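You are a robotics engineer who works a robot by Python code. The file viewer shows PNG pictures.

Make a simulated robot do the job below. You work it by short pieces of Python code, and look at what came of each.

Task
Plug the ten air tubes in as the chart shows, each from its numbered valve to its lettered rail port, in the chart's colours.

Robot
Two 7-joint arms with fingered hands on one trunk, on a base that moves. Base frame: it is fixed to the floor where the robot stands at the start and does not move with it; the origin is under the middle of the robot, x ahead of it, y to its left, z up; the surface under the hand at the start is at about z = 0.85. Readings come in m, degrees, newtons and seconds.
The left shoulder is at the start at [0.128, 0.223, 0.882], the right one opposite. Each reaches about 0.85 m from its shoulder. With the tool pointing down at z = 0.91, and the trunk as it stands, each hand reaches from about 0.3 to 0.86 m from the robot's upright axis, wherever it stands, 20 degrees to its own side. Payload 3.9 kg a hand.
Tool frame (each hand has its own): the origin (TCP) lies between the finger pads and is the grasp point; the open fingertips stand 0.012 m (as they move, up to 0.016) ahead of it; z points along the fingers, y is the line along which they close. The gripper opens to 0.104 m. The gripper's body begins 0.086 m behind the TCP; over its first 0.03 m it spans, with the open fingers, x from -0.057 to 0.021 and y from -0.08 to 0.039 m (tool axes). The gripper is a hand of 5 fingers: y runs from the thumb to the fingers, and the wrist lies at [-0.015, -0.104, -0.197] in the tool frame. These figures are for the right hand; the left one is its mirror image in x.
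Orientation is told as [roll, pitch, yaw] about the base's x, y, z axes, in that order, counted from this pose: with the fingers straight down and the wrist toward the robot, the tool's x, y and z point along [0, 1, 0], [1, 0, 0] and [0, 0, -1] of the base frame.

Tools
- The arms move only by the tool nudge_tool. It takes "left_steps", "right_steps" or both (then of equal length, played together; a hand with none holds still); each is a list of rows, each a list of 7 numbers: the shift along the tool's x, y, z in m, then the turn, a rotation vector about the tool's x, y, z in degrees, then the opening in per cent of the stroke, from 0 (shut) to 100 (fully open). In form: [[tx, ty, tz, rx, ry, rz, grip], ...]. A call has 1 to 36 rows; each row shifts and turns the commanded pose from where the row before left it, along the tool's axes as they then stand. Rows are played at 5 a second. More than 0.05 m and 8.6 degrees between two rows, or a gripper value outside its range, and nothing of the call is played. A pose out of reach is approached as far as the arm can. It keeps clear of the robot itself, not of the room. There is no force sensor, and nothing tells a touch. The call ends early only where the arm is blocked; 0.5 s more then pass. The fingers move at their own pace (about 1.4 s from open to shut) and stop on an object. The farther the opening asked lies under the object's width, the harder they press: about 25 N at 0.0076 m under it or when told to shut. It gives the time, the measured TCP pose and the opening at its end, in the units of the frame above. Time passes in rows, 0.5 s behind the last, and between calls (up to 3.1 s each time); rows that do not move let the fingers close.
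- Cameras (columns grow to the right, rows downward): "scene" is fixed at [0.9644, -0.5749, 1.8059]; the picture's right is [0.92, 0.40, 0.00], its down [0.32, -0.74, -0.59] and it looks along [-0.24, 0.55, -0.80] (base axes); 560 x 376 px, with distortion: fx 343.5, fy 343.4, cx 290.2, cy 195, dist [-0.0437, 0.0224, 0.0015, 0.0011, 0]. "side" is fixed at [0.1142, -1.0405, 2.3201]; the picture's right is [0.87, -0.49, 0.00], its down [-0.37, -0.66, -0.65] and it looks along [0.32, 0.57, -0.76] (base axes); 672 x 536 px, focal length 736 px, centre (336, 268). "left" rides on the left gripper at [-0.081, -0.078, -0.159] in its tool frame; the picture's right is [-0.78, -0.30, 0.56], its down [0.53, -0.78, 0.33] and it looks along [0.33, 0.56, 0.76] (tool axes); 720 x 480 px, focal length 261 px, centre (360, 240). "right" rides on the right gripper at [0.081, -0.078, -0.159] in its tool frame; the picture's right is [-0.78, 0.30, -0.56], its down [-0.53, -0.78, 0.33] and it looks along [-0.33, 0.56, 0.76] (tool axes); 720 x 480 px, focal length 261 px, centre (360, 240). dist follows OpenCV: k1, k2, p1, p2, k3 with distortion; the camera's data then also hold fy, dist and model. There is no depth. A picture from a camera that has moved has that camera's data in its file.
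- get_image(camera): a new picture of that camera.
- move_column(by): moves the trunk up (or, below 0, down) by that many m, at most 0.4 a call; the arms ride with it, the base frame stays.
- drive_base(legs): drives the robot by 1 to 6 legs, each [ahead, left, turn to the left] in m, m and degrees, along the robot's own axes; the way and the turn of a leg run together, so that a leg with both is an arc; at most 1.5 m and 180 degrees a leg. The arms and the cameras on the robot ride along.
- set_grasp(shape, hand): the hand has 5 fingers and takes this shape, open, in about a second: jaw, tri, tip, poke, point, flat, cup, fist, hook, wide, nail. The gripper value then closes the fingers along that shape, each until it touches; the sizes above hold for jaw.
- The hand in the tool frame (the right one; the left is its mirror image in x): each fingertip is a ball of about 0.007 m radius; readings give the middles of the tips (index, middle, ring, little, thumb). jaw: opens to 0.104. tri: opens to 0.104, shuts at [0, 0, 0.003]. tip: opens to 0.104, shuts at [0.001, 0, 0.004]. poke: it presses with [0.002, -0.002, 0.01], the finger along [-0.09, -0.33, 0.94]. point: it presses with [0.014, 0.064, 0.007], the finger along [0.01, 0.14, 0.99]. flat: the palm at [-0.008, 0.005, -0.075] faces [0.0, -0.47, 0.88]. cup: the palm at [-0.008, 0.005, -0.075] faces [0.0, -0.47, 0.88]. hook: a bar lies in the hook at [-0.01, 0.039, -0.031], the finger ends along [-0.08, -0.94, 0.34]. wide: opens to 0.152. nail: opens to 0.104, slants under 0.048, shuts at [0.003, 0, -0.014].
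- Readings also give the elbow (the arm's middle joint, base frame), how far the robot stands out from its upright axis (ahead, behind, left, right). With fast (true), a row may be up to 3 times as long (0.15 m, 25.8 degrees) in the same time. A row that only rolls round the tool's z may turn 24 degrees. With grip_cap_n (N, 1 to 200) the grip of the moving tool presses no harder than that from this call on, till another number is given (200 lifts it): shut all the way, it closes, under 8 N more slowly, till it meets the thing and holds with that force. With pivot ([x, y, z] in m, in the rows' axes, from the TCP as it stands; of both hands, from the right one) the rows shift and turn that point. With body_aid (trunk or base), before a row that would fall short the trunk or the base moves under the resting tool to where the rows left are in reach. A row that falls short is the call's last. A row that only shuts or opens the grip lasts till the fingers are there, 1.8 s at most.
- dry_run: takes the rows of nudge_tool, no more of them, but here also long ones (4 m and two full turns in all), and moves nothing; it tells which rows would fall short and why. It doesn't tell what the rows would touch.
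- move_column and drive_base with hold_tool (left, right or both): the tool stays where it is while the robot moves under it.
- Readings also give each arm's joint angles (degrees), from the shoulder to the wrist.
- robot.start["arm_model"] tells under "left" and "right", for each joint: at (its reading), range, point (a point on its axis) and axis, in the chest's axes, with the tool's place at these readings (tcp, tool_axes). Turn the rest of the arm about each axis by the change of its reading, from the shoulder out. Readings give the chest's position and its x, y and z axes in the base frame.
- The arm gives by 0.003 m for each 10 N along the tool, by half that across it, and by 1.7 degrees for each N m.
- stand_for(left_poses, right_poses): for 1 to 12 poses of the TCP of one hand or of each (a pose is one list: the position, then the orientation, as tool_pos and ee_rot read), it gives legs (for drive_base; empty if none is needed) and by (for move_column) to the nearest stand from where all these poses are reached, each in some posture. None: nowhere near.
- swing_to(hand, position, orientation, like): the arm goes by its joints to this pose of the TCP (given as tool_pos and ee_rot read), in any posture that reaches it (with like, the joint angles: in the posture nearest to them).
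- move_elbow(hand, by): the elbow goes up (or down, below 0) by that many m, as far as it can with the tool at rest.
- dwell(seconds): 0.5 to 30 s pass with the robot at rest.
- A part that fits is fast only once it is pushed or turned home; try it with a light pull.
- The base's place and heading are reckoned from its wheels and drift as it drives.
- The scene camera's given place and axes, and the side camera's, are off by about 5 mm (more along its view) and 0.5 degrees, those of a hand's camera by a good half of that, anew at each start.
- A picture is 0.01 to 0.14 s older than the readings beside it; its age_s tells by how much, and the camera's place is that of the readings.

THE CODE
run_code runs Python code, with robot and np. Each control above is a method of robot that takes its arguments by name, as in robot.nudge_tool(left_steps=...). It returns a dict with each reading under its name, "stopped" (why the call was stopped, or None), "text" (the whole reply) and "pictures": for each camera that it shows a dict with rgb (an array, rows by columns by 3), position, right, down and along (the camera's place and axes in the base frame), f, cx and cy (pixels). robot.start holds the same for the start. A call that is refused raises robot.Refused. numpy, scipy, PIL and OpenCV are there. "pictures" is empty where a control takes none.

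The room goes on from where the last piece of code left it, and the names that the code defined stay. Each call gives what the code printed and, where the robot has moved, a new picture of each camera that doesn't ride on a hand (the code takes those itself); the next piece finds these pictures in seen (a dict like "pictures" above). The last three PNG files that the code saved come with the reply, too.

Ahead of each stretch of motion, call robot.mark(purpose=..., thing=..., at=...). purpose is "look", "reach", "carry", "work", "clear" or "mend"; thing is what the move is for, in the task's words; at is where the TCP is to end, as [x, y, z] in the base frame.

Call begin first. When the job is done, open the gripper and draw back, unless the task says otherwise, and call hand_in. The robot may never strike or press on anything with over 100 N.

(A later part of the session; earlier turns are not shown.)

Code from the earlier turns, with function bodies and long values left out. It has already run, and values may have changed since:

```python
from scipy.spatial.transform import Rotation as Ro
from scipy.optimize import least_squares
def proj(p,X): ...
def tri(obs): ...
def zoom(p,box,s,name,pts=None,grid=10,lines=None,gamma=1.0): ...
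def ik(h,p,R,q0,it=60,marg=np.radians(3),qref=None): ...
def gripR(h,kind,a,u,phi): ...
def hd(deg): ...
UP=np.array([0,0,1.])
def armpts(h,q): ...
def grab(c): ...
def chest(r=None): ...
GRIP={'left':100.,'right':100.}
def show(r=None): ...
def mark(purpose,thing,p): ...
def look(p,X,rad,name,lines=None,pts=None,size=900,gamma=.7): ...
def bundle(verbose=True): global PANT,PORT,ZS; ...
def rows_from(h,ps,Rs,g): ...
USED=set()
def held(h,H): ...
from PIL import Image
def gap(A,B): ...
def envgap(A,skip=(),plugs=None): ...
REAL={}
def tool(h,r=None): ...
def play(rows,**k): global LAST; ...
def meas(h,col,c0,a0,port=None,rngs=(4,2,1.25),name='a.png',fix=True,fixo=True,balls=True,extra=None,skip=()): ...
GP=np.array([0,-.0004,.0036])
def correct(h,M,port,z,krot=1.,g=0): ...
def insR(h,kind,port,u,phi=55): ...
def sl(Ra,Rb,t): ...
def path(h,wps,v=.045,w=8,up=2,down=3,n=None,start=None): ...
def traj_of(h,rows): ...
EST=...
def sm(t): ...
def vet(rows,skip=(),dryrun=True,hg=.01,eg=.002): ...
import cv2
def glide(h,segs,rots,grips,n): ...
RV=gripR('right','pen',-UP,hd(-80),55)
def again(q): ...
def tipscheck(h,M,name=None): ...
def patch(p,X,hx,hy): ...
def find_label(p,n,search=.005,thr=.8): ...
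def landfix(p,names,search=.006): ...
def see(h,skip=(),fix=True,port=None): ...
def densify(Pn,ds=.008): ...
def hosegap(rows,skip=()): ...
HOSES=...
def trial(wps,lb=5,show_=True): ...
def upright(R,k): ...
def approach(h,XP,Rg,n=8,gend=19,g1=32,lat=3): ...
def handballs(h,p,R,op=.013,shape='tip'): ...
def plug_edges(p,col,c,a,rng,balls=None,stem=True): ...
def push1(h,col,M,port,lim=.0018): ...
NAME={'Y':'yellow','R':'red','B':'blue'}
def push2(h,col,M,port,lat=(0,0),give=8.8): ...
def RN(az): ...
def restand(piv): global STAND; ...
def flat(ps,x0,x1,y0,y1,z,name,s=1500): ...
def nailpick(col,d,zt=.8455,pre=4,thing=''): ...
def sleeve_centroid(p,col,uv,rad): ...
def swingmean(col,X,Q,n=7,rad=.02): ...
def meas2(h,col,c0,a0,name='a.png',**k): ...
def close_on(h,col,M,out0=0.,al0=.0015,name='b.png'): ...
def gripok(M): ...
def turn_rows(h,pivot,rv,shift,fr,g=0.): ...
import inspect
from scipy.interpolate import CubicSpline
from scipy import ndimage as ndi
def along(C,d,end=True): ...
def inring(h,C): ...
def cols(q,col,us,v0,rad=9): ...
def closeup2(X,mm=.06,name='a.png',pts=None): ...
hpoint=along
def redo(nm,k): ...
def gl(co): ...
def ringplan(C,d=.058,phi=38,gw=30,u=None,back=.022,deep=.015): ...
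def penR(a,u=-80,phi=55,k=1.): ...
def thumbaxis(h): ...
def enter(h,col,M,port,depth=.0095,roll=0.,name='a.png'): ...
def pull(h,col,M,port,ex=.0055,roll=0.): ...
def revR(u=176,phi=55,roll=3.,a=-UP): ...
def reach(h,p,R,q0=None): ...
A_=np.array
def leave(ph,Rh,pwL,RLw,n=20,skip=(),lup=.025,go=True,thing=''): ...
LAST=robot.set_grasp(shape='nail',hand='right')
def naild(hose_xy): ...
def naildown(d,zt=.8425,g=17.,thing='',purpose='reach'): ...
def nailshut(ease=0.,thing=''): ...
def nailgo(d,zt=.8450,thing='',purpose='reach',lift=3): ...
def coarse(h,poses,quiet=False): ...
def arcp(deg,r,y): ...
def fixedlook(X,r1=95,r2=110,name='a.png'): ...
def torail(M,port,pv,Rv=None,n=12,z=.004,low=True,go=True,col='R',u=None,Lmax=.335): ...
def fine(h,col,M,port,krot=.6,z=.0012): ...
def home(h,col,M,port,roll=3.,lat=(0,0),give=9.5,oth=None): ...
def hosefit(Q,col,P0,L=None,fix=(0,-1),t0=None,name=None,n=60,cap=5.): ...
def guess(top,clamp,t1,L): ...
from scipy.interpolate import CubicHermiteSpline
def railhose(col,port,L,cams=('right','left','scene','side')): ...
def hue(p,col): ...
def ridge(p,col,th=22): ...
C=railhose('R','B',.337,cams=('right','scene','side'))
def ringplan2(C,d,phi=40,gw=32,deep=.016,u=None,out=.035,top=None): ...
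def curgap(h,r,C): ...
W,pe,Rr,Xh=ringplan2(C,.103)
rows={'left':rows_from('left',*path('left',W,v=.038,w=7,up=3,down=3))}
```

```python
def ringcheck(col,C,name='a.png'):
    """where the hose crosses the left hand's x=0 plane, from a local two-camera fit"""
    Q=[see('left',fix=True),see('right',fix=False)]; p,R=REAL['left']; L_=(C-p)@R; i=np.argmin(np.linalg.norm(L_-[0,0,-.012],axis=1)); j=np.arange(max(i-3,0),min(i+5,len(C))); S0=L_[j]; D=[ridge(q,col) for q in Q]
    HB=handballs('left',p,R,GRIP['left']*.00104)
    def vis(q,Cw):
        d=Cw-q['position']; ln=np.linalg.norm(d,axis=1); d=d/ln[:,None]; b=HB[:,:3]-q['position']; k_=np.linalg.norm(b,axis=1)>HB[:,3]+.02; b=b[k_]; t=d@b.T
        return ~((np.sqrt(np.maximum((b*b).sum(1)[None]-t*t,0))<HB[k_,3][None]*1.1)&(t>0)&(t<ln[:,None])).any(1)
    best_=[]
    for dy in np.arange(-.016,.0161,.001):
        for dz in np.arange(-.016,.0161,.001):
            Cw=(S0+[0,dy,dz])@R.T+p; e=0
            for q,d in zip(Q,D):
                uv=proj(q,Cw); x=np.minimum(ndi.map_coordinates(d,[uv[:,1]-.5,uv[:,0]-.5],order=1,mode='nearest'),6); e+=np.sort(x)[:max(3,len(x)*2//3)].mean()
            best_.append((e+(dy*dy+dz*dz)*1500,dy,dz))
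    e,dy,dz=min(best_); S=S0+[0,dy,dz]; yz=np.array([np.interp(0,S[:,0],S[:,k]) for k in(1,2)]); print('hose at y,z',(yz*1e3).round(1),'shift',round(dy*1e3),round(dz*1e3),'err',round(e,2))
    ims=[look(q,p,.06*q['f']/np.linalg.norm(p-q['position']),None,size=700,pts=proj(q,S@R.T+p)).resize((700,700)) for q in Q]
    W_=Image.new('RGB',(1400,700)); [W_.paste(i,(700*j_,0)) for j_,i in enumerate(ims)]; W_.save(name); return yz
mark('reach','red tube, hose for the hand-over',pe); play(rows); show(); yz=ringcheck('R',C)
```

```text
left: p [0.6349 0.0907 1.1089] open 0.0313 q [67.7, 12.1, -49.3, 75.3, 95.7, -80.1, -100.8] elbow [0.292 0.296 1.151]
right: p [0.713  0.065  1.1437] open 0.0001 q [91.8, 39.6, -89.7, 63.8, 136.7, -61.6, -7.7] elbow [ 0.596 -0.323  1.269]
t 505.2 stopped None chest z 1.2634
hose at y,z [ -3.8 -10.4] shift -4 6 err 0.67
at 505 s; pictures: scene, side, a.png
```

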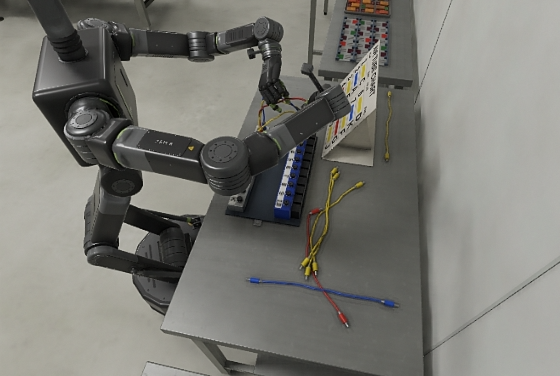

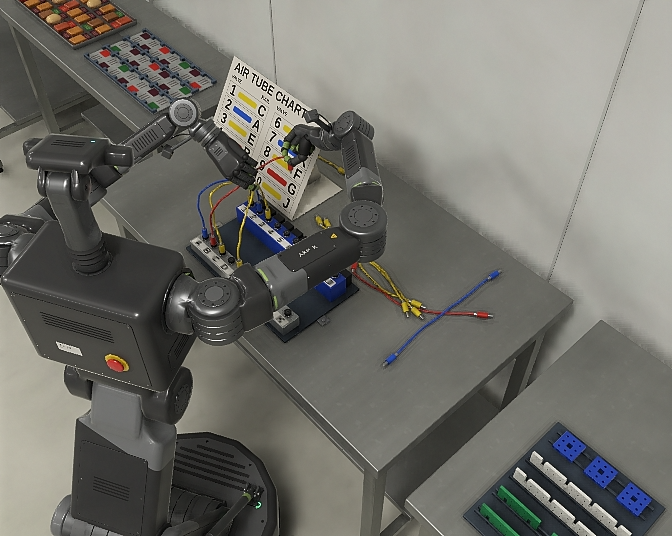

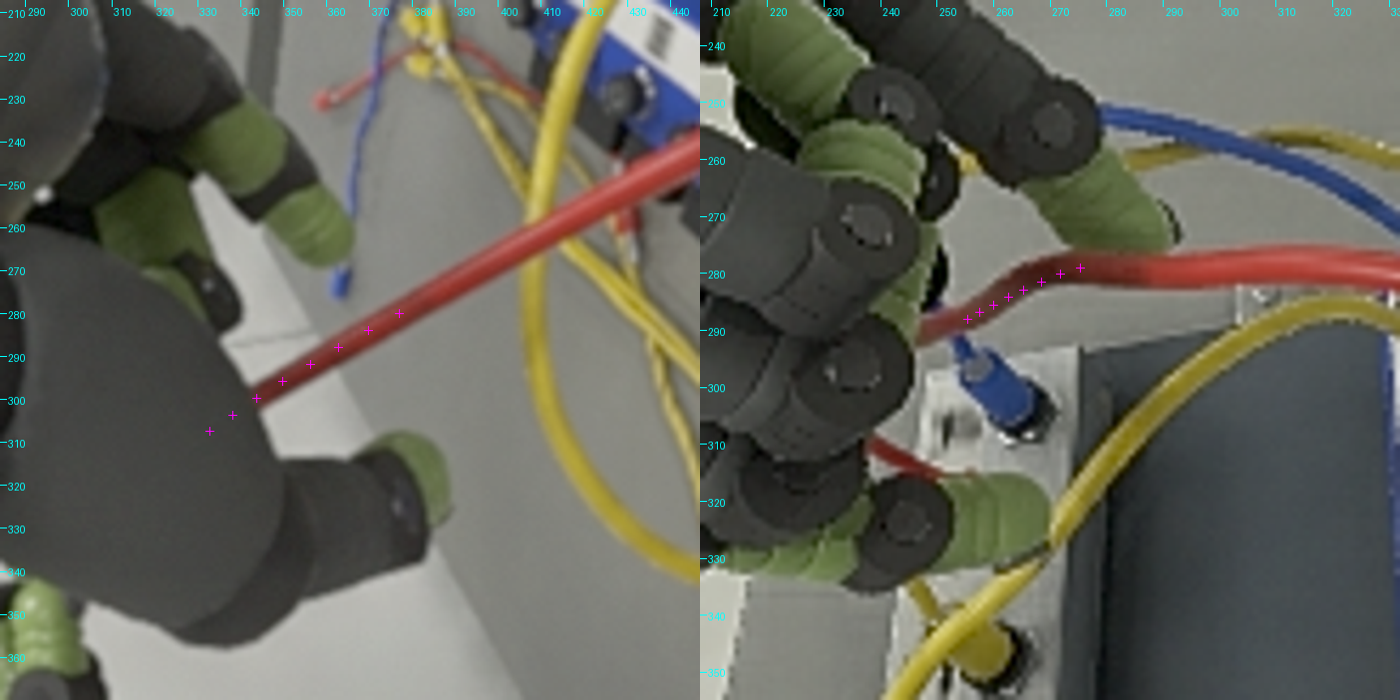

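```python
def ringclose(yz):
    play({'left':[[0,float(yz[0]-.0005),float(np.clip(yz[1]+.012,-.002,.008)),0,0,0,float(GRIP['left']-6)],[0,0,0,0,0,0,0.]]},grip_cap_n=8); print(LAST['left_opening'],np.array(LAST['left_fingertips'])[[0,4]].tolist())
    return closeup2(tool('left')[0],mm=.05)
Q=ringclose(yz)
```

```text
0.0 [[-0.002, 0.0042, 0.0046], [-0.0011, -0.0071, 0.0037]]
at 507 s; pictures: scene, side, a.png
```

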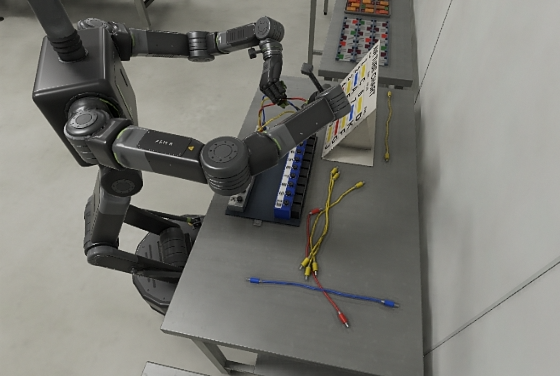

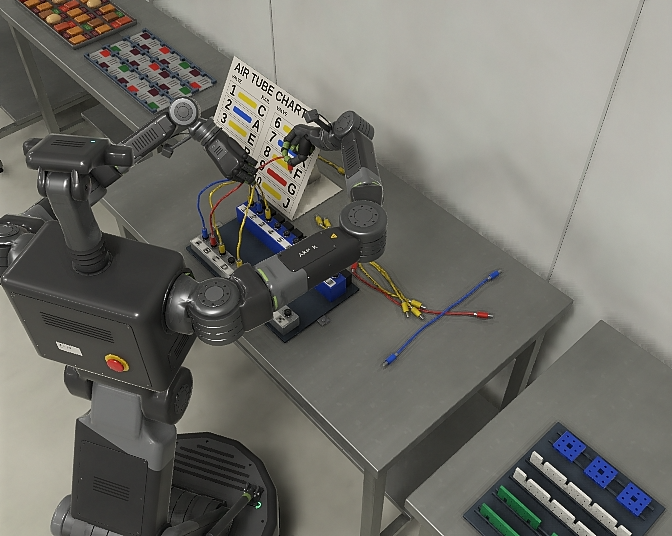

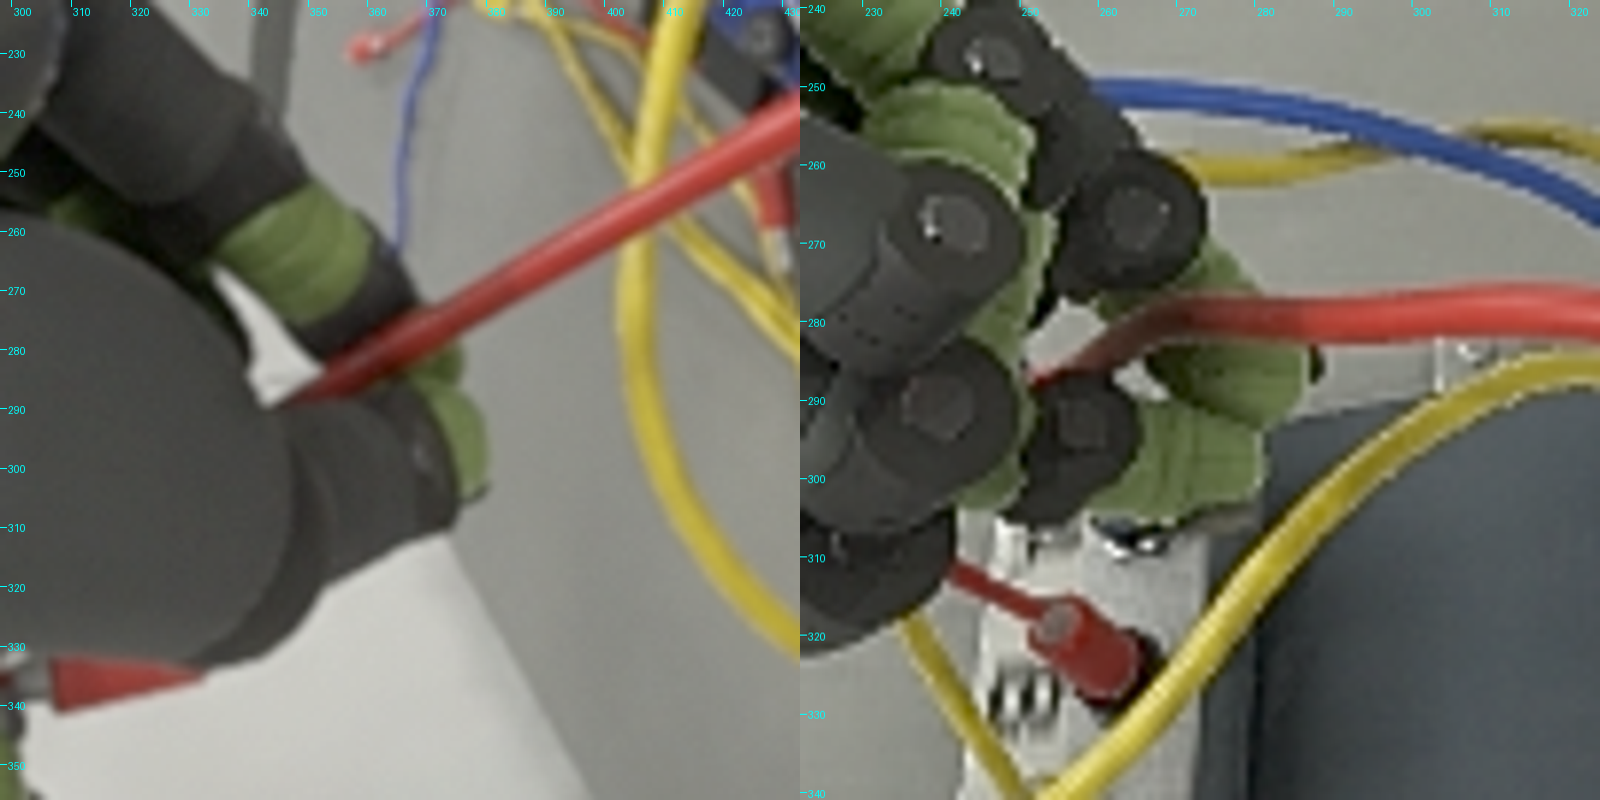

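```python
def archfit(col,a,b,P0=None,cams=('right','left','scene','side'),name='a.png',Q=None):
    Q=Q or [see(c_,fix=False) if c_ in('left','right') else grab(c_) for c_ in cams]; A0,B0=PORT[a]+UP*.032,PORT[b]+UP*.032
    if P0 is None: P0=guess(A0,B0,-UP,.349)
    return hosefit(Q,col,P0,L=.349,t0=UP,name=name)
H3=archfit('Y','E','3'); print(H3[::6].round(3))
```

```text
length 0.35 seen [51, 60, 60, 58]
[[0.537 0.044 0.934]
 [0.541 0.047 0.97 ]
 [0.552 0.052 1.003]
 [0.57  0.056 1.032]
 [0.594 0.065 1.056]
 [0.622 0.084 1.072]
 [0.649 0.106 1.073]
 [0.671 0.122 1.054]
 [0.685 0.128 1.022]
 [0.691 0.126 0.987]]
at 507 s; pictures: a.png
```

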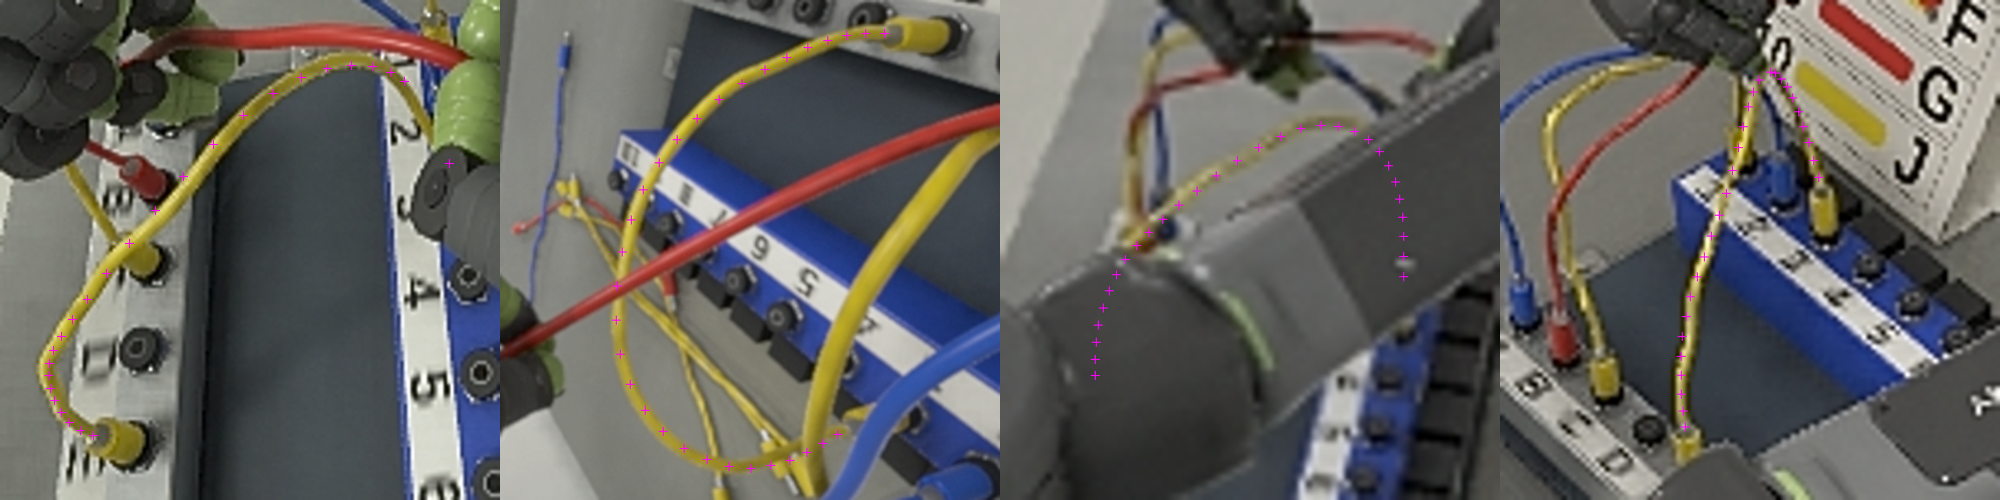

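```python
HOSES['3']=H3
def meetplan(pL2,u=170,off=(.05,-.022,-.105),n=13,side=(.012,-.04,0),phi=38):
    pL,RL=tool('left'); pr,Rr_=tool('right'); RL2=gripR('left','rev',-UP,hd(u),phi); XP=pL2+np.array(off); pw=XP-RV@GP-RV[:,2]*.055; side=np.array(side,float)
    rows={'left':glide('left',[(pL2-pL,0,9,4.5)],[(RL2,0,9,4.5)],[(n,0)],n),
      'right':glide('right',[(side,0,6,3),(np.r_[(pw-pr-side)[:2],0],0,n-2,5),(UP*(pw[2]-pr[2]),2,n-2,5)],[(RV,0,n-1,4)],[(8,42),(n,42)],n)}
    return rows,XP,pw
pL2=A_([.662,.066,1.083]); sv=GRIP['right']; GRIP['right']=100; rows,XP,pw=meetplan(pL2); ok=vet(rows); hosegap(rows); GRIP['right']=sv
TL,TR=traj_of('left',rows['left']),traj_of('right',rows['right']); leg=densify([[0,0,.01],[.03,-.01,.008],[.048,-.02,-.03],[.05,-.022,-.13]])
print([round(float(gap(handballs('right',p,R,w[6]*.00104),np.c_[leg+pl_,np.full(len(leg),.004)])),3) for p,R,w,pl_ in zip(*TR,rows['right'],TL[0])])
```

```text
13 rows; hands gap 0.055 at 6 env {'left': (0.124, 8), 'right': (0.078, 12)}
  left margin 31.0 joint 2 jump 2.0 min|q6| 71.0 err 0.0001 end [66, 8, -53, 74, 87, -71, -91] row max 0.01 2.2
  right margin 1.0 joint 3 jump 26.0 min|q6| 8.0 err 0.0002 end [109, 51, -146, 105, 145, 22, 25] row max 0.022 7.0
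  hoses {'left': (0.013, 4, '3'), 'right': (0.096, 0, '3')}
[0.062, 0.06, 0.059, 0.059, 0.056, 0.05, 0.043, 0.038, 0.04, 0.042, 0.043, 0.042, 0.042]
at 507 s; pictures: scene, side
```

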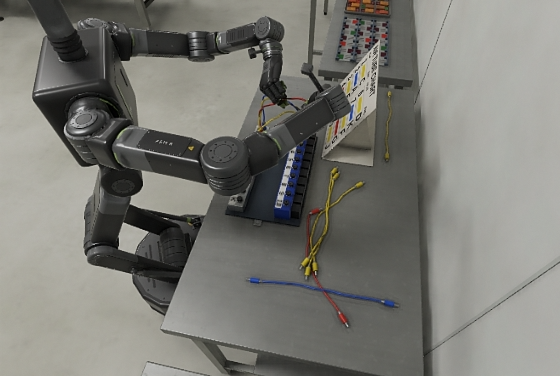

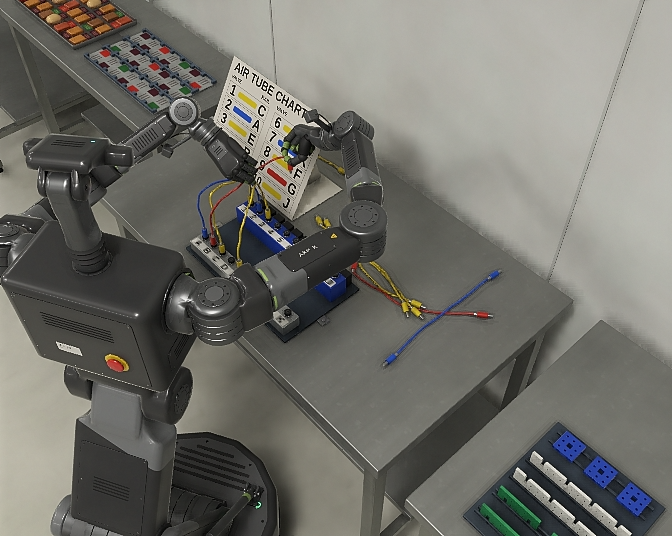

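```python
mark('clear','red tube, hose handed to the left hand',tool('right')[0])
LAST=robot.set_grasp(shape='tip',hand='right'); GRIP['right']=100; EST['right']=None
mark('reach','red tube, valve plug',pw)
LAST=robot.move_elbow(hand='right',by=-.14); show(); print(LAST['text'][:300])
Q=closeup2(A_([.68,.07,1.03]),mm=.10)
rows,XP,pw=meetplan(pL2); ok=vet(rows); hosegap(rows)
```

```text
left: p [0.6365 0.095  1.1092] open 0.0 q [68.3, 12.3, -49.8, 74.4, 96.6, -80.0, -101.5] elbow [0.29  0.296 1.154]
right: p [0.7126 0.0656 1.1435] open 0.0966 q [62.4, 18.4, -14.0, 63.3, 75.6, -96.5, 2.0] elbow [ 0.569 -0.232  1.137]
t 510.5 stopped None chest z 1.2616
t: 510.5
left_tool_pos: [0.6029, 0.2317, 1.1092]
left_ee_rot: [39.8, 0.1, -97.5]
left_opening: 0.0
left_shape: tip
left_fingertips: [[-0.0015, 0.0026, 0.0046], [0.0085, -0.0018, -0.0594], [0.0245, -0.0044, -0.0659], [0.0368, -0.0054, -0.0713], [-0.0011, -0.0071, 0.0037]]
left_joint angles: [68.3, 12
13 rows; hands gap 0.055 at 6 env {'left': (0.124, 8), 'right': (0.078, 12)}
  left margin 32.0 joint 2 jump 3.0 min|q6| 71.0 err 0.0001 end [67, 9, -54, 74, 88, -71, -90] row max 0.01 2.2
  right margin 18.0 joint 6 jump 7.0 min|q6| 63.0 err 0.0001 end [17, 19, 2, 105, 45, -63, 44] row max 0.022 7.0
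  hoses {'left': (0.013, 4, '3'), 'right': (0.096, 0, '3')}
at 512 s; pictures: scene, side, a.png
```

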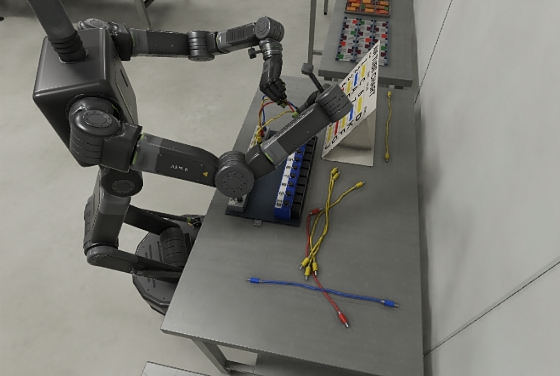

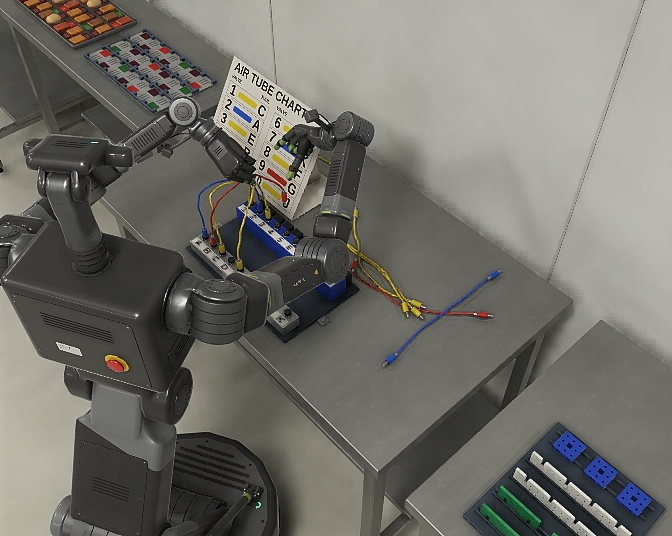

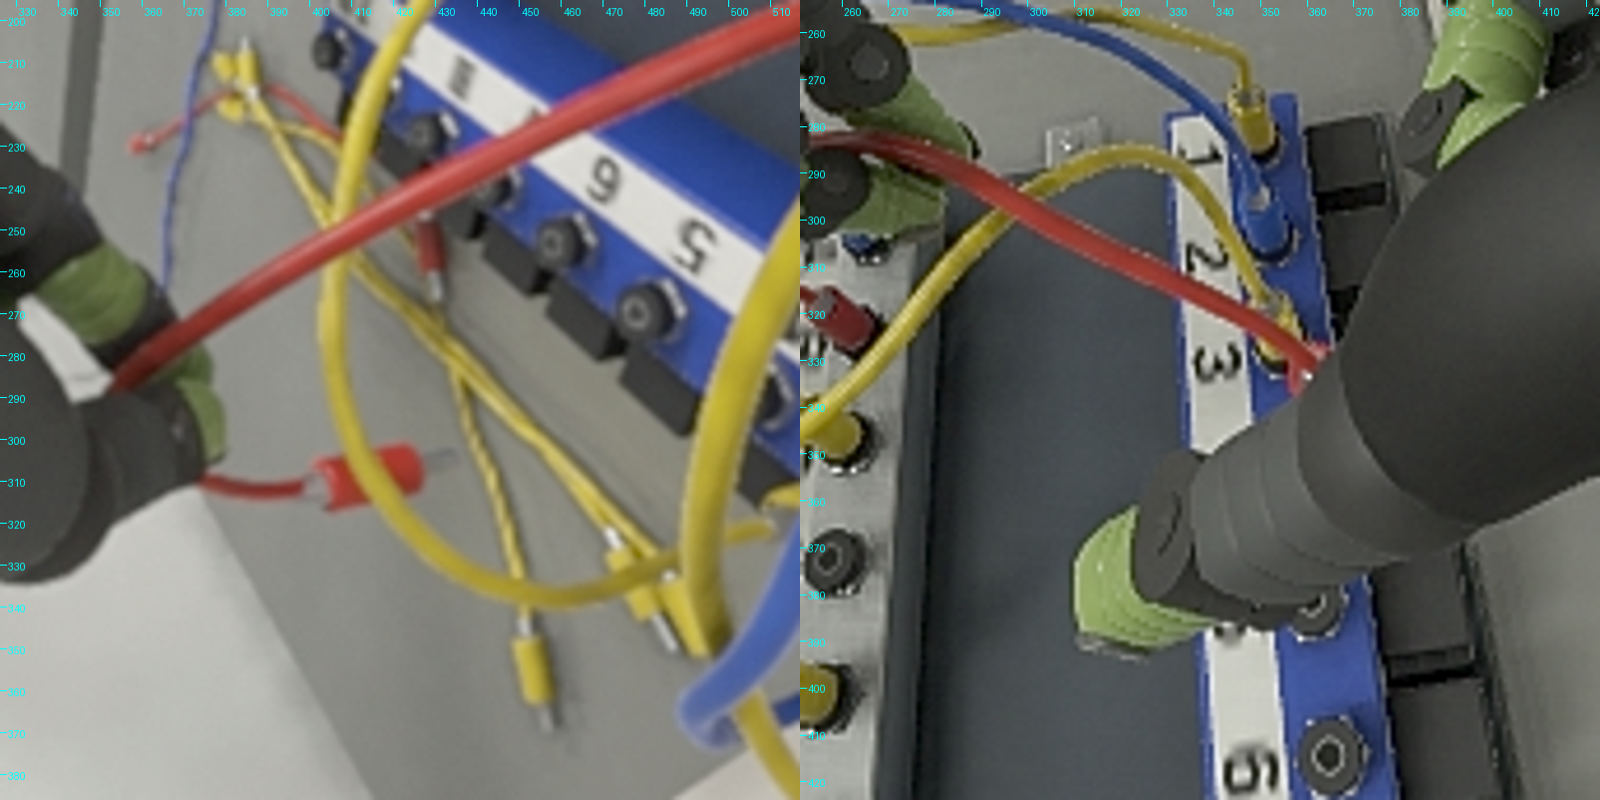

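```python
ql,qr=Q; qd=grab('side'); ql=again(ql)
X,res=tri([(ql,sleeve_centroid(ql,'R',A_([414,309.]),14)),(qd,sleeve_centroid(qd,'R',A_([286,197.]),4))]); print(X.round(3),res.round(1),proj(qr,X)); off=X-tool('left')[0]; print(off.round(3))
def armgap(h,poses,q0=None):
    ch_=chest(); q=np.radians(LAST[h+'_joint angles'] if q0 is None else q0); out=[]
    for p,R in poses:
        q,e=ik(h,ch_[1].T@(p-ch_[0]),ch_[1].T@R,q,marg=np.radians(1)); L_,rad=armpts(h,q); Bm=np.c_[L_@ch_[1].T+ch_[0],rad][:7]
        out.append((round(float(envgap(Bm)),3),round(float(min(gap(Bm,np.c_[H,np.full(len(H),.0025)]) for H in HOSES.values())),3)))
    return out
rows,XP,pw=meetplan(A_([.655,.07,1.08]),off=off+[0,.008,-.005]); ok=vet(rows); hosegap(rows); TR=traj_of('right',rows['right']); print(XP); print(armgap('right',list(zip(*TR))+[insR('right','pen','4',-80)])[-3:])
```

```text
[0.706 0.067 1.021] [-0.5  0.6 -0.7  1.8] [[362.062  339.9731]]
[ 0.069 -0.03  -0.088]
13 rows; hands gap 0.064 at 7 env {'left': (0.122, 8), 'right': (0.087, 12)}
  left margin 33.0 joint 2 jump 3.0 min|q6| 71.0 err 0.0001 end [66, 10, -54, 76, 88, -71, -90] row max 0.009 2.2
  right margin 18.0 joint 6 jump 6.0 min|q6| 64.0 err 0.0001 end [19, 20, 1, 103, 45, -64, 45] row max 0.021 7.0
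  hoses {'left': (0.009, 4, '3'), 'right': (0.096, 0, '3')}
[0.7239 0.0482 0.9873]
[(0.074, 0.219), (0.073, 0.218), (0.058, 0.122)]
at 516 s; pictures: scene, side
```

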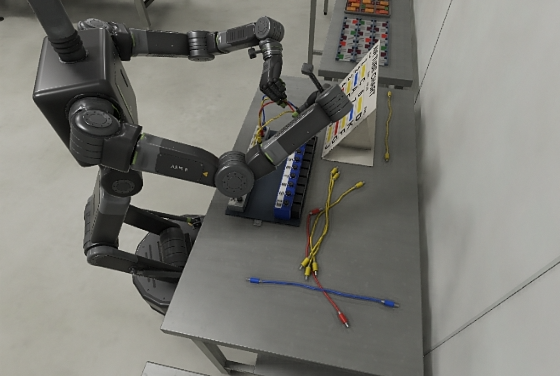

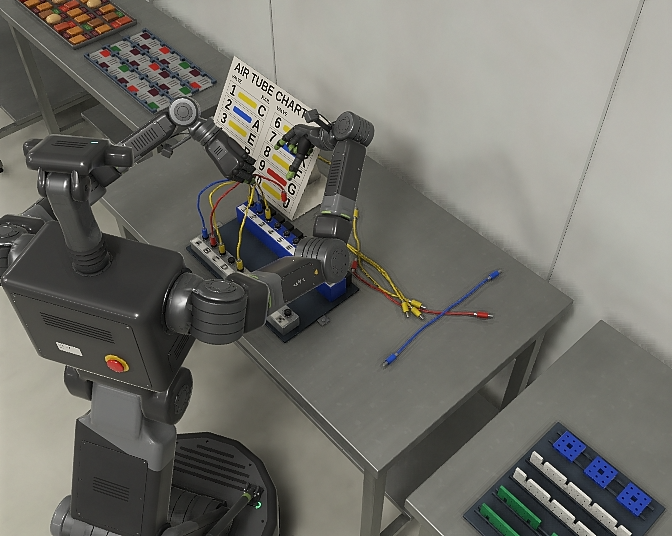

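```python
play(rows,grip_cap_n=8); show(); EST['right']=None
Q=closeup2(XP,mm=.06,name='b.png'); X,e=swingmean('R',XP,Q,rad=.03); M=meas('right','R',X,-UP,rngs=(8,5,3,2,1.25)); print(M['a'])
```

```text
left: p [0.6533 0.0685 1.081 ] open 0.0 q [65.6, 10.1, -53.2, 77.4, 87.5, -70.9, -89.5] elbow [0.293 0.283 1.139]
right: p [ 0.7339 -0.0006  1.0195] open 0.0442 q [18.9, 19.7, 1.7, 103.8, 45.1, -63.8, 44.4] elbow [ 0.431 -0.324  0.979]
t 521.1 stopped None chest z 1.263
rest [0.7172 0.0391 0.9871] res [ 0.5 -1.  -0.2 -0.8] swing mm [[0.1, 0.0], [0.0, 0.0]] [7, 7]
fit [0.7179 0.0396 0.9906] [-0.014  0.019 -1.   ] [[66, 0, 15], [62, 20, 9]] [[-0.04, None, -0.0], [-0.37, 0.01, -0.06]]
right in hand: c [-0.8 -7.8 51.7] a [-0.805 -0.013  0.593] phi 53.6 | outward 38.3 along 29.2
cams [(14, [1.4, 0.7, 1.8]), (21, [-1.0, -1.0, -1.0])] open 0.0442
[-0.0141  0.0192 -0.9997]
at 521 s; pictures: scene, side, b.png, a.png
```

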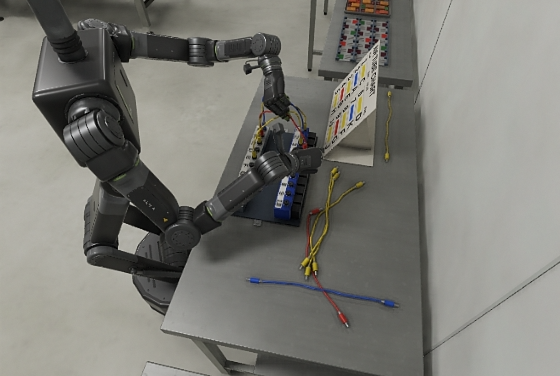

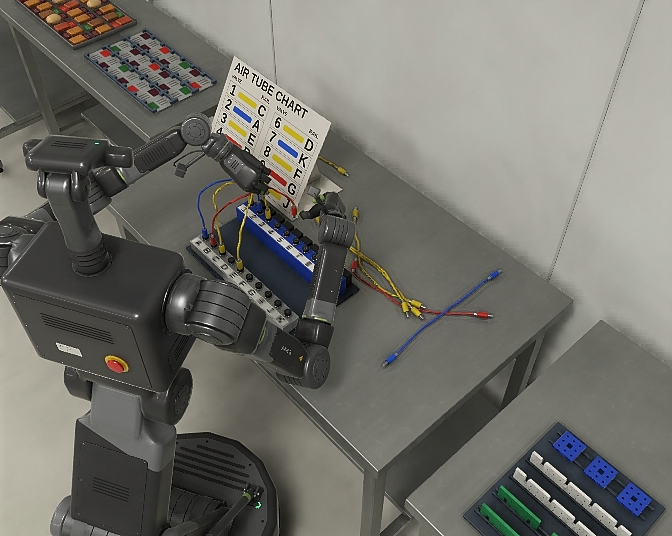

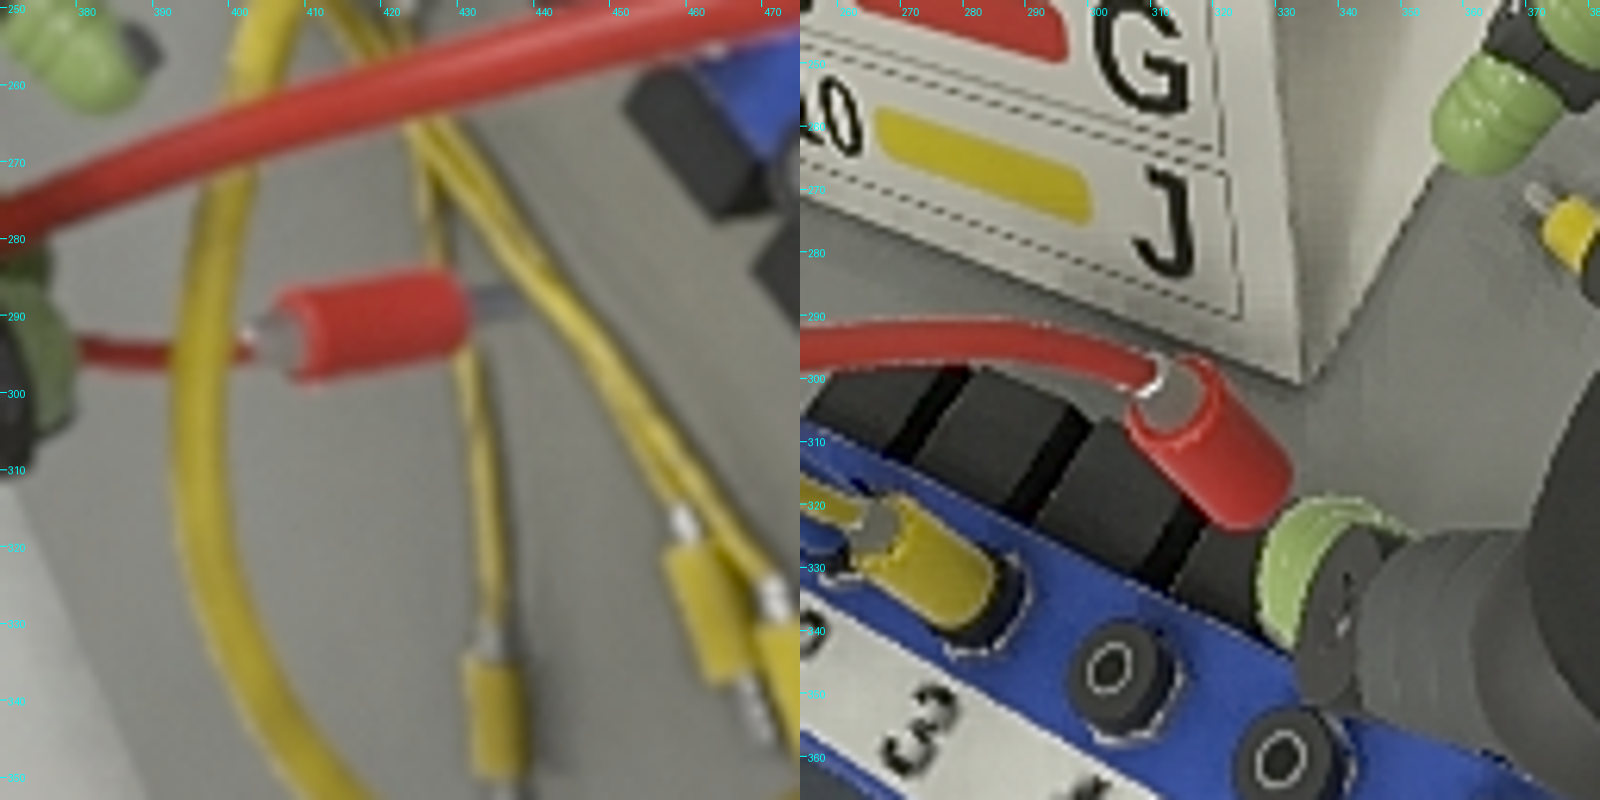

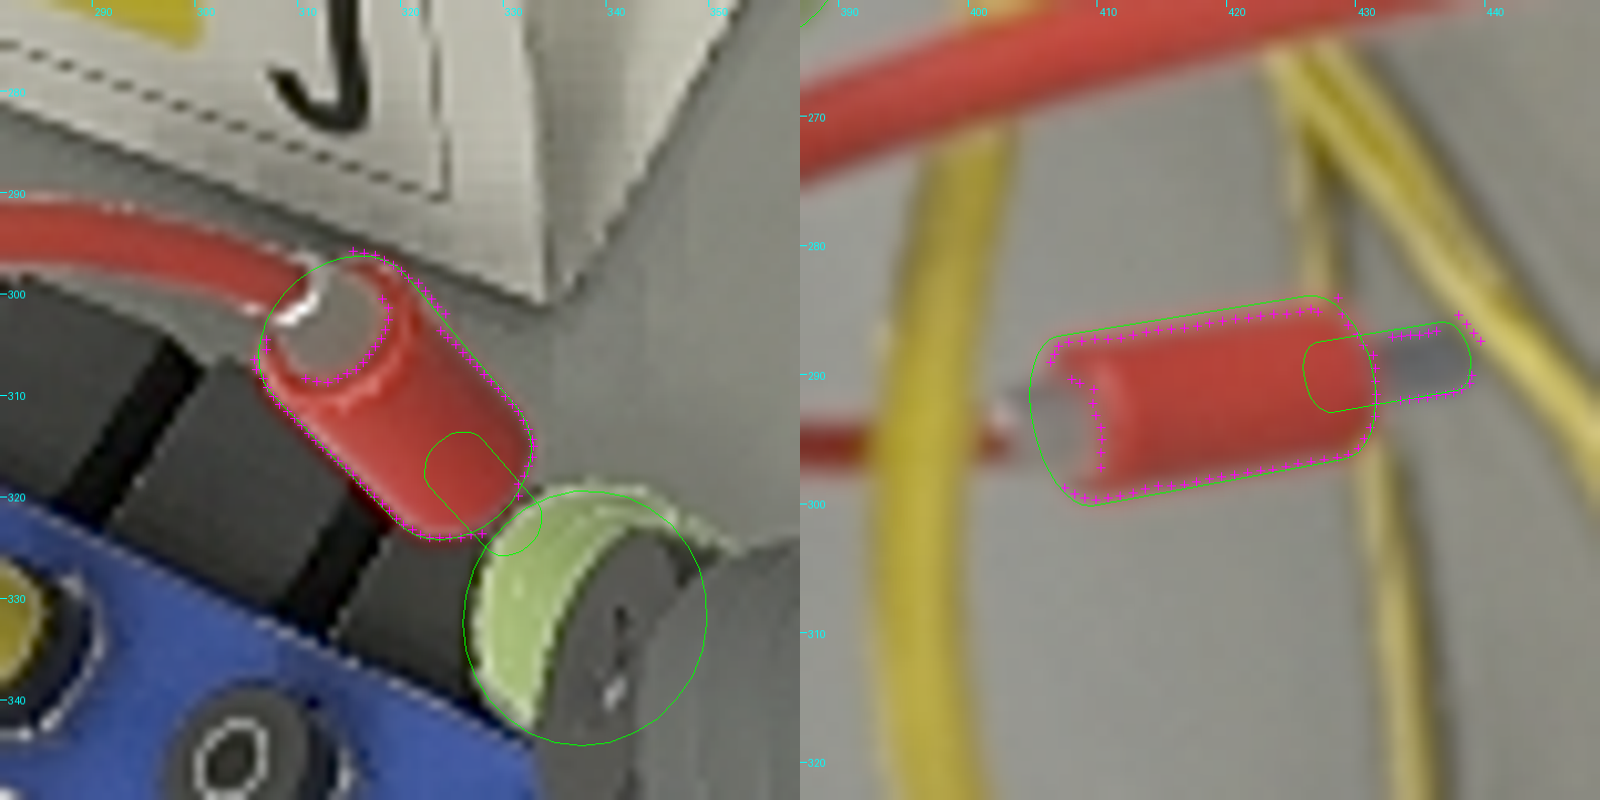

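```python
exec(inspect.getsource(meas).replace("],name,800)","],name,560)")); exec(inspect.getsource(meas2).replace("],name,800)","],name,560)"))
SRCF={'meas':None}
def offs(M):
    ct,at=M['H']; n=np.cross(at,[0,1,0]); n/=np.linalg.norm(n); n*=np.sign(n[2]); return (ct-GP)@n,(ct-GP)@at,ct[1]
def takeR(col,M,thing):
    Rg=penR(M['a']); pe,rows=approach('right',M['c'],Rg,n=7,gend=20,g1=32)
    if not(vet(rows) and hosegap(rows)>.002): return M
    mark('reach',thing,pe); play(rows); M=meas('right',col,M['c'],M['a'],rngs=(6,3,2,1.25),name='a.png'); o=offs(M)
    if abs(o[0])>.004 or abs(o[1])>.006 or abs(o[2])>.004: print('not closed'); return M
    M=close_on('right',col,M,out0=-.0002,al0=.001); print(gripok(M)); return M
M=takeR('R',M,'red tube, valve plug')
```

```text
7 rows; hands gap 0.073 at 3 env {'right': (0.06, 5)}
  right margin 38.0 joint 2 jump 2.0 min|q6| 59.0 err 0.0 end [18, 15, -2, 101, 41, -59, 44] row max 0.017 0.6
  hoses {'right': (0.079, 6, '3')}
fit [0.7188 0.0396 0.9906] [ 0.061 -0.042 -0.997] [[46, 0, 17], [46, 14, 10]] [[-0.06, None, -0.09], [-0.52, -0.08, -0.26]]
right in hand: c [-1.7  0.3  4.2] a [-0.859  0.064  0.508] phi 59.4 | outward -0.3 along 1.8
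cams [(11, [2.4, 1.5, 1.6]), (20, [-0.9, -0.9, -1.0])] open 0.0218
shift [ 0.2 -0.1 -0.8]
fit [0.7199 0.0394 0.9918] [ 0.064 -0.027 -0.998] [[38, 0, 17], [40, 20, 10]] [[-0.12, None, -0.19], [-0.19, -0.01, -0.22]]
right in hand: c [0.5 1.  2.8] a [-0.852  0.07   0.52 ] phi 58.6 | outward -0.4 along -0.7
cams [(11, [2.5, 1.0, 1.2]), (20, [-0.9, -1.0, -1.0])] open 0.0094
plug moved [ 1.1 -0.2  1.2]
True
at 527 s; pictures: scene, side, a.png, b.png
```

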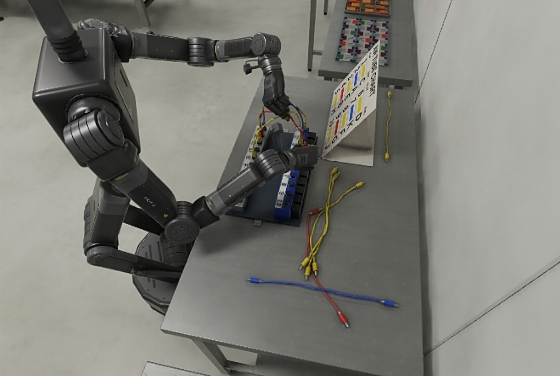

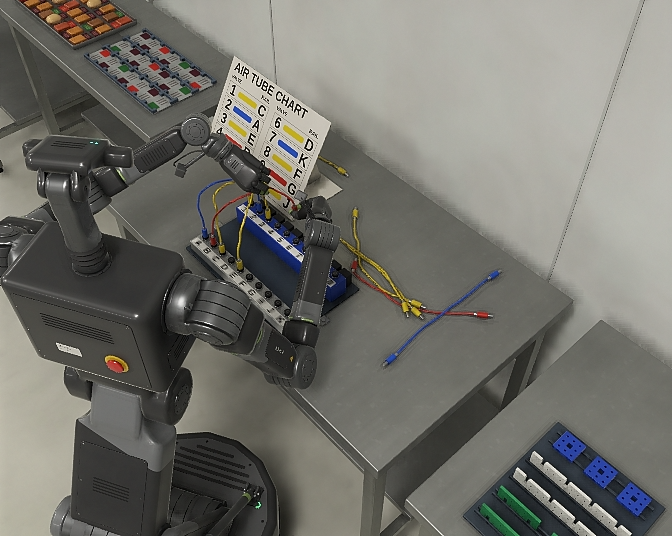

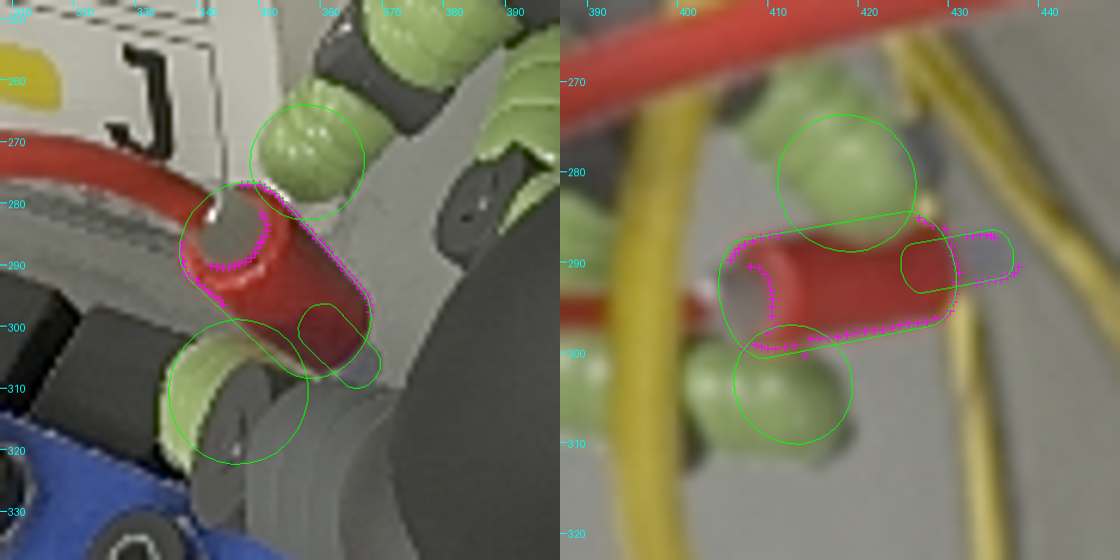

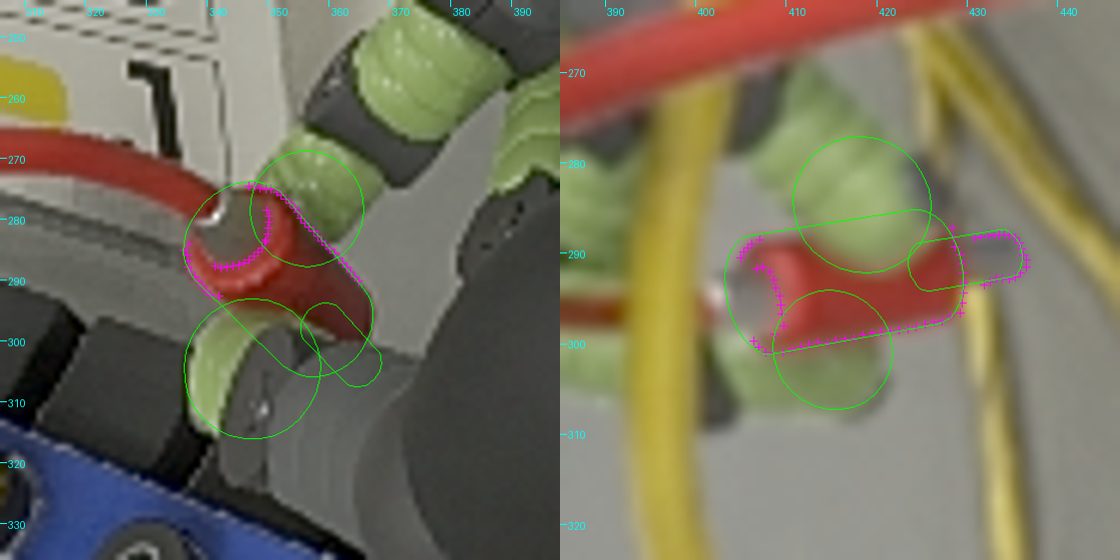

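```python
print(np.array(LAST['right_fingertips'])[[0,4]].tolist(),LAST['right_opening']); r_=tipscheck('right',M,'c.png')
```

```text
[[0.0, 0.012, 0.004], [0.0007, -0.0107, 0.0021]] 0.0094
tip [-1.6 18.   4.3] 6.9 [24, 19]
tip [  1.6 -12.6   0.2] 7.9 [21, 17]
plug outward of index, thumb [-0.2  1.6] along [-3.7  3.2] y -2.7
at 527 s; pictures: c.png
```

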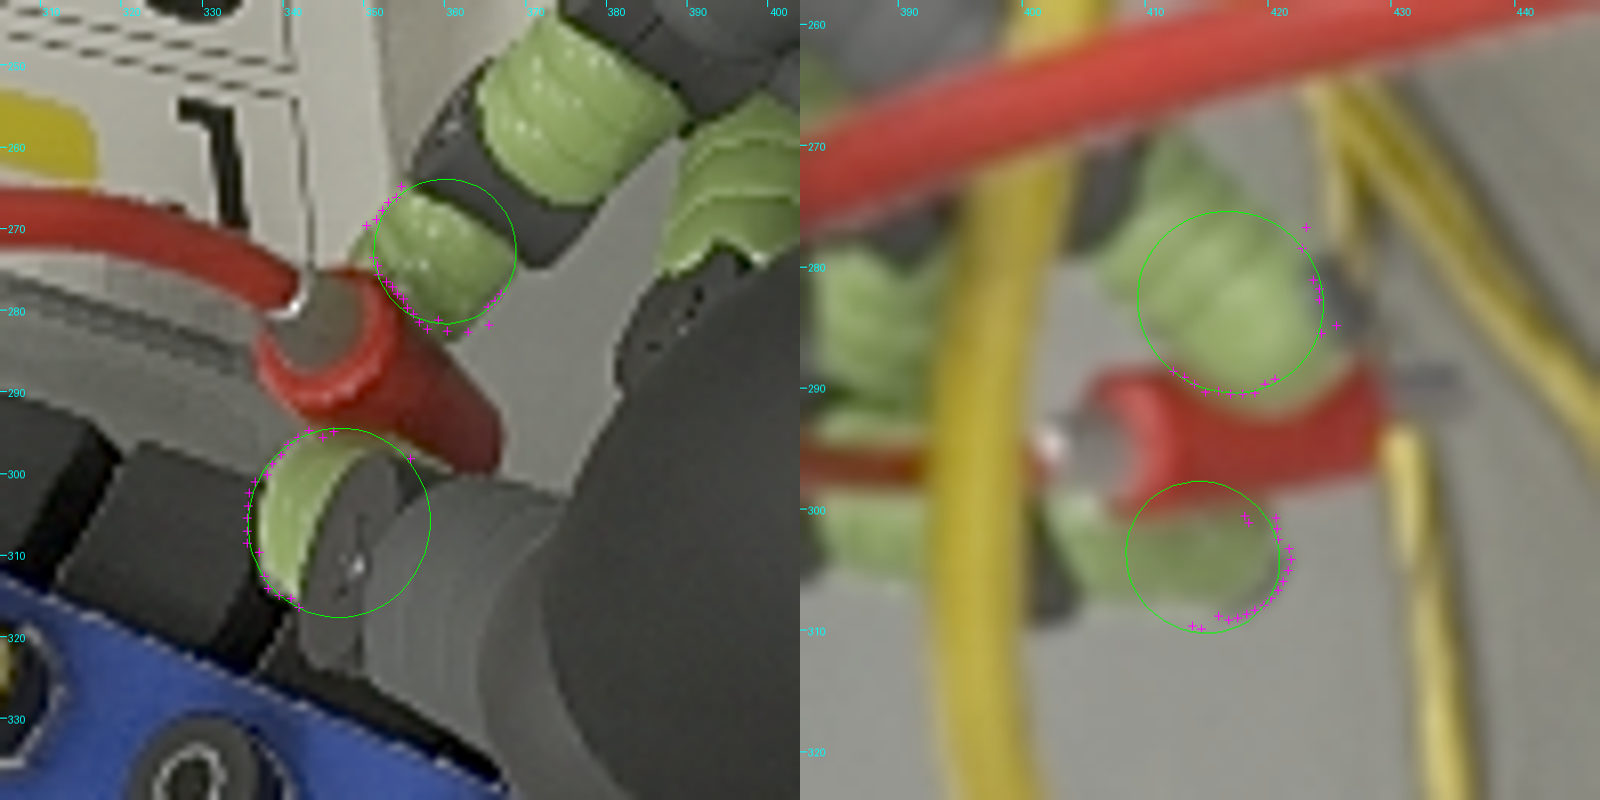

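```python
def tovalve(col,M,port,pL2,n=8,go=True,u=None):
    pe,Re,_=correct('right',M,port,.0035,krot=1.); pa,Ra=tool('right'); pL,RL=tool('left'); hi=max(0.,.012-(pa[2]-pe[2]))
    rows={'right':glide('right',[(np.r_[(pe-pa)[:2],0],0,n-2,3),(UP*(pe[2]-pa[2]+.008+hi),0,n-3,2.5),(-UP*(.008+hi),n-4,4,2)],[(Re,0,n-2,3)],[(n,0)],n),
          'left':glide('left',[(pL2-pL,0,n,4)],[] if u is None else [(gripR('left','rev',-UP,hd(u),38),0,n,4)],[(n,0)],n)}
    ok=vet(rows); hg=hosegap(rows); RL2=traj_of('left',rows['left'])[1][-1]; Rr2=Ro.from_rotvec(thumbaxis('right')*np.radians(5)).as_matrix()@Re
    g2=min(gap(handballs('right',pe-UP*.017,R_),handballs('left',pL2,RL2)) for R_ in(Re,Rr2)); print('hands gap at home',round(g2,3))
    if ok and hg>.001 and g2>.008 and go:
        mark('carry',f'{NAME[col]} tube to valve {port}',pe); play(rows); EST['right']=(pe,Re)
        return meas('right',col,*held('right',M['H']),port=port,rngs=(6,3,2,1.25))
    return M
M=tovalve('R',M,'4',A_([.663,.075,1.068]))
```

```text
8 rows; hands gap 0.044 at 7 env {'right': (0.016, 7), 'left': (0.107, 7)}
  right margin 32.0 joint 2 jump 2.0 min|q6| 54.0 err 0.0002 end [16, 9, -5, 97, 37, -54, 46] row max 0.018 1.1
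  left margin 32.0 joint 2 jump 1.0 min|q6| 70.0 err 0.0001 end [65, 9, -53, 73, 88, -70, -93] row max 0.004 0.0
  hoses {'right': (0.027, 5, '3'), 'left': (0.003, 7, '3')}
hands gap at home 0.04
fit [0.6919 0.0827 0.9542] [-0.06   0.041 -0.997] [[39, 0, 17], [45, 26, 12]] [[-0.17, None, -0.08], [-0.39, 0.04, -0.21]]
right in hand: c [0.9 1.4 3.1] a [-0.826  0.016  0.564] phi 55.7 | outward 0.1 along -1.0
tip - port [-1.7  1.7  4.5] tilt 4.1 cams [(3, [2.6, 1.1, 2.3]), (19, [-0.4, -0.6, -0.1])] open 0.0095
at 530 s; pictures: scene, side, a.png
```

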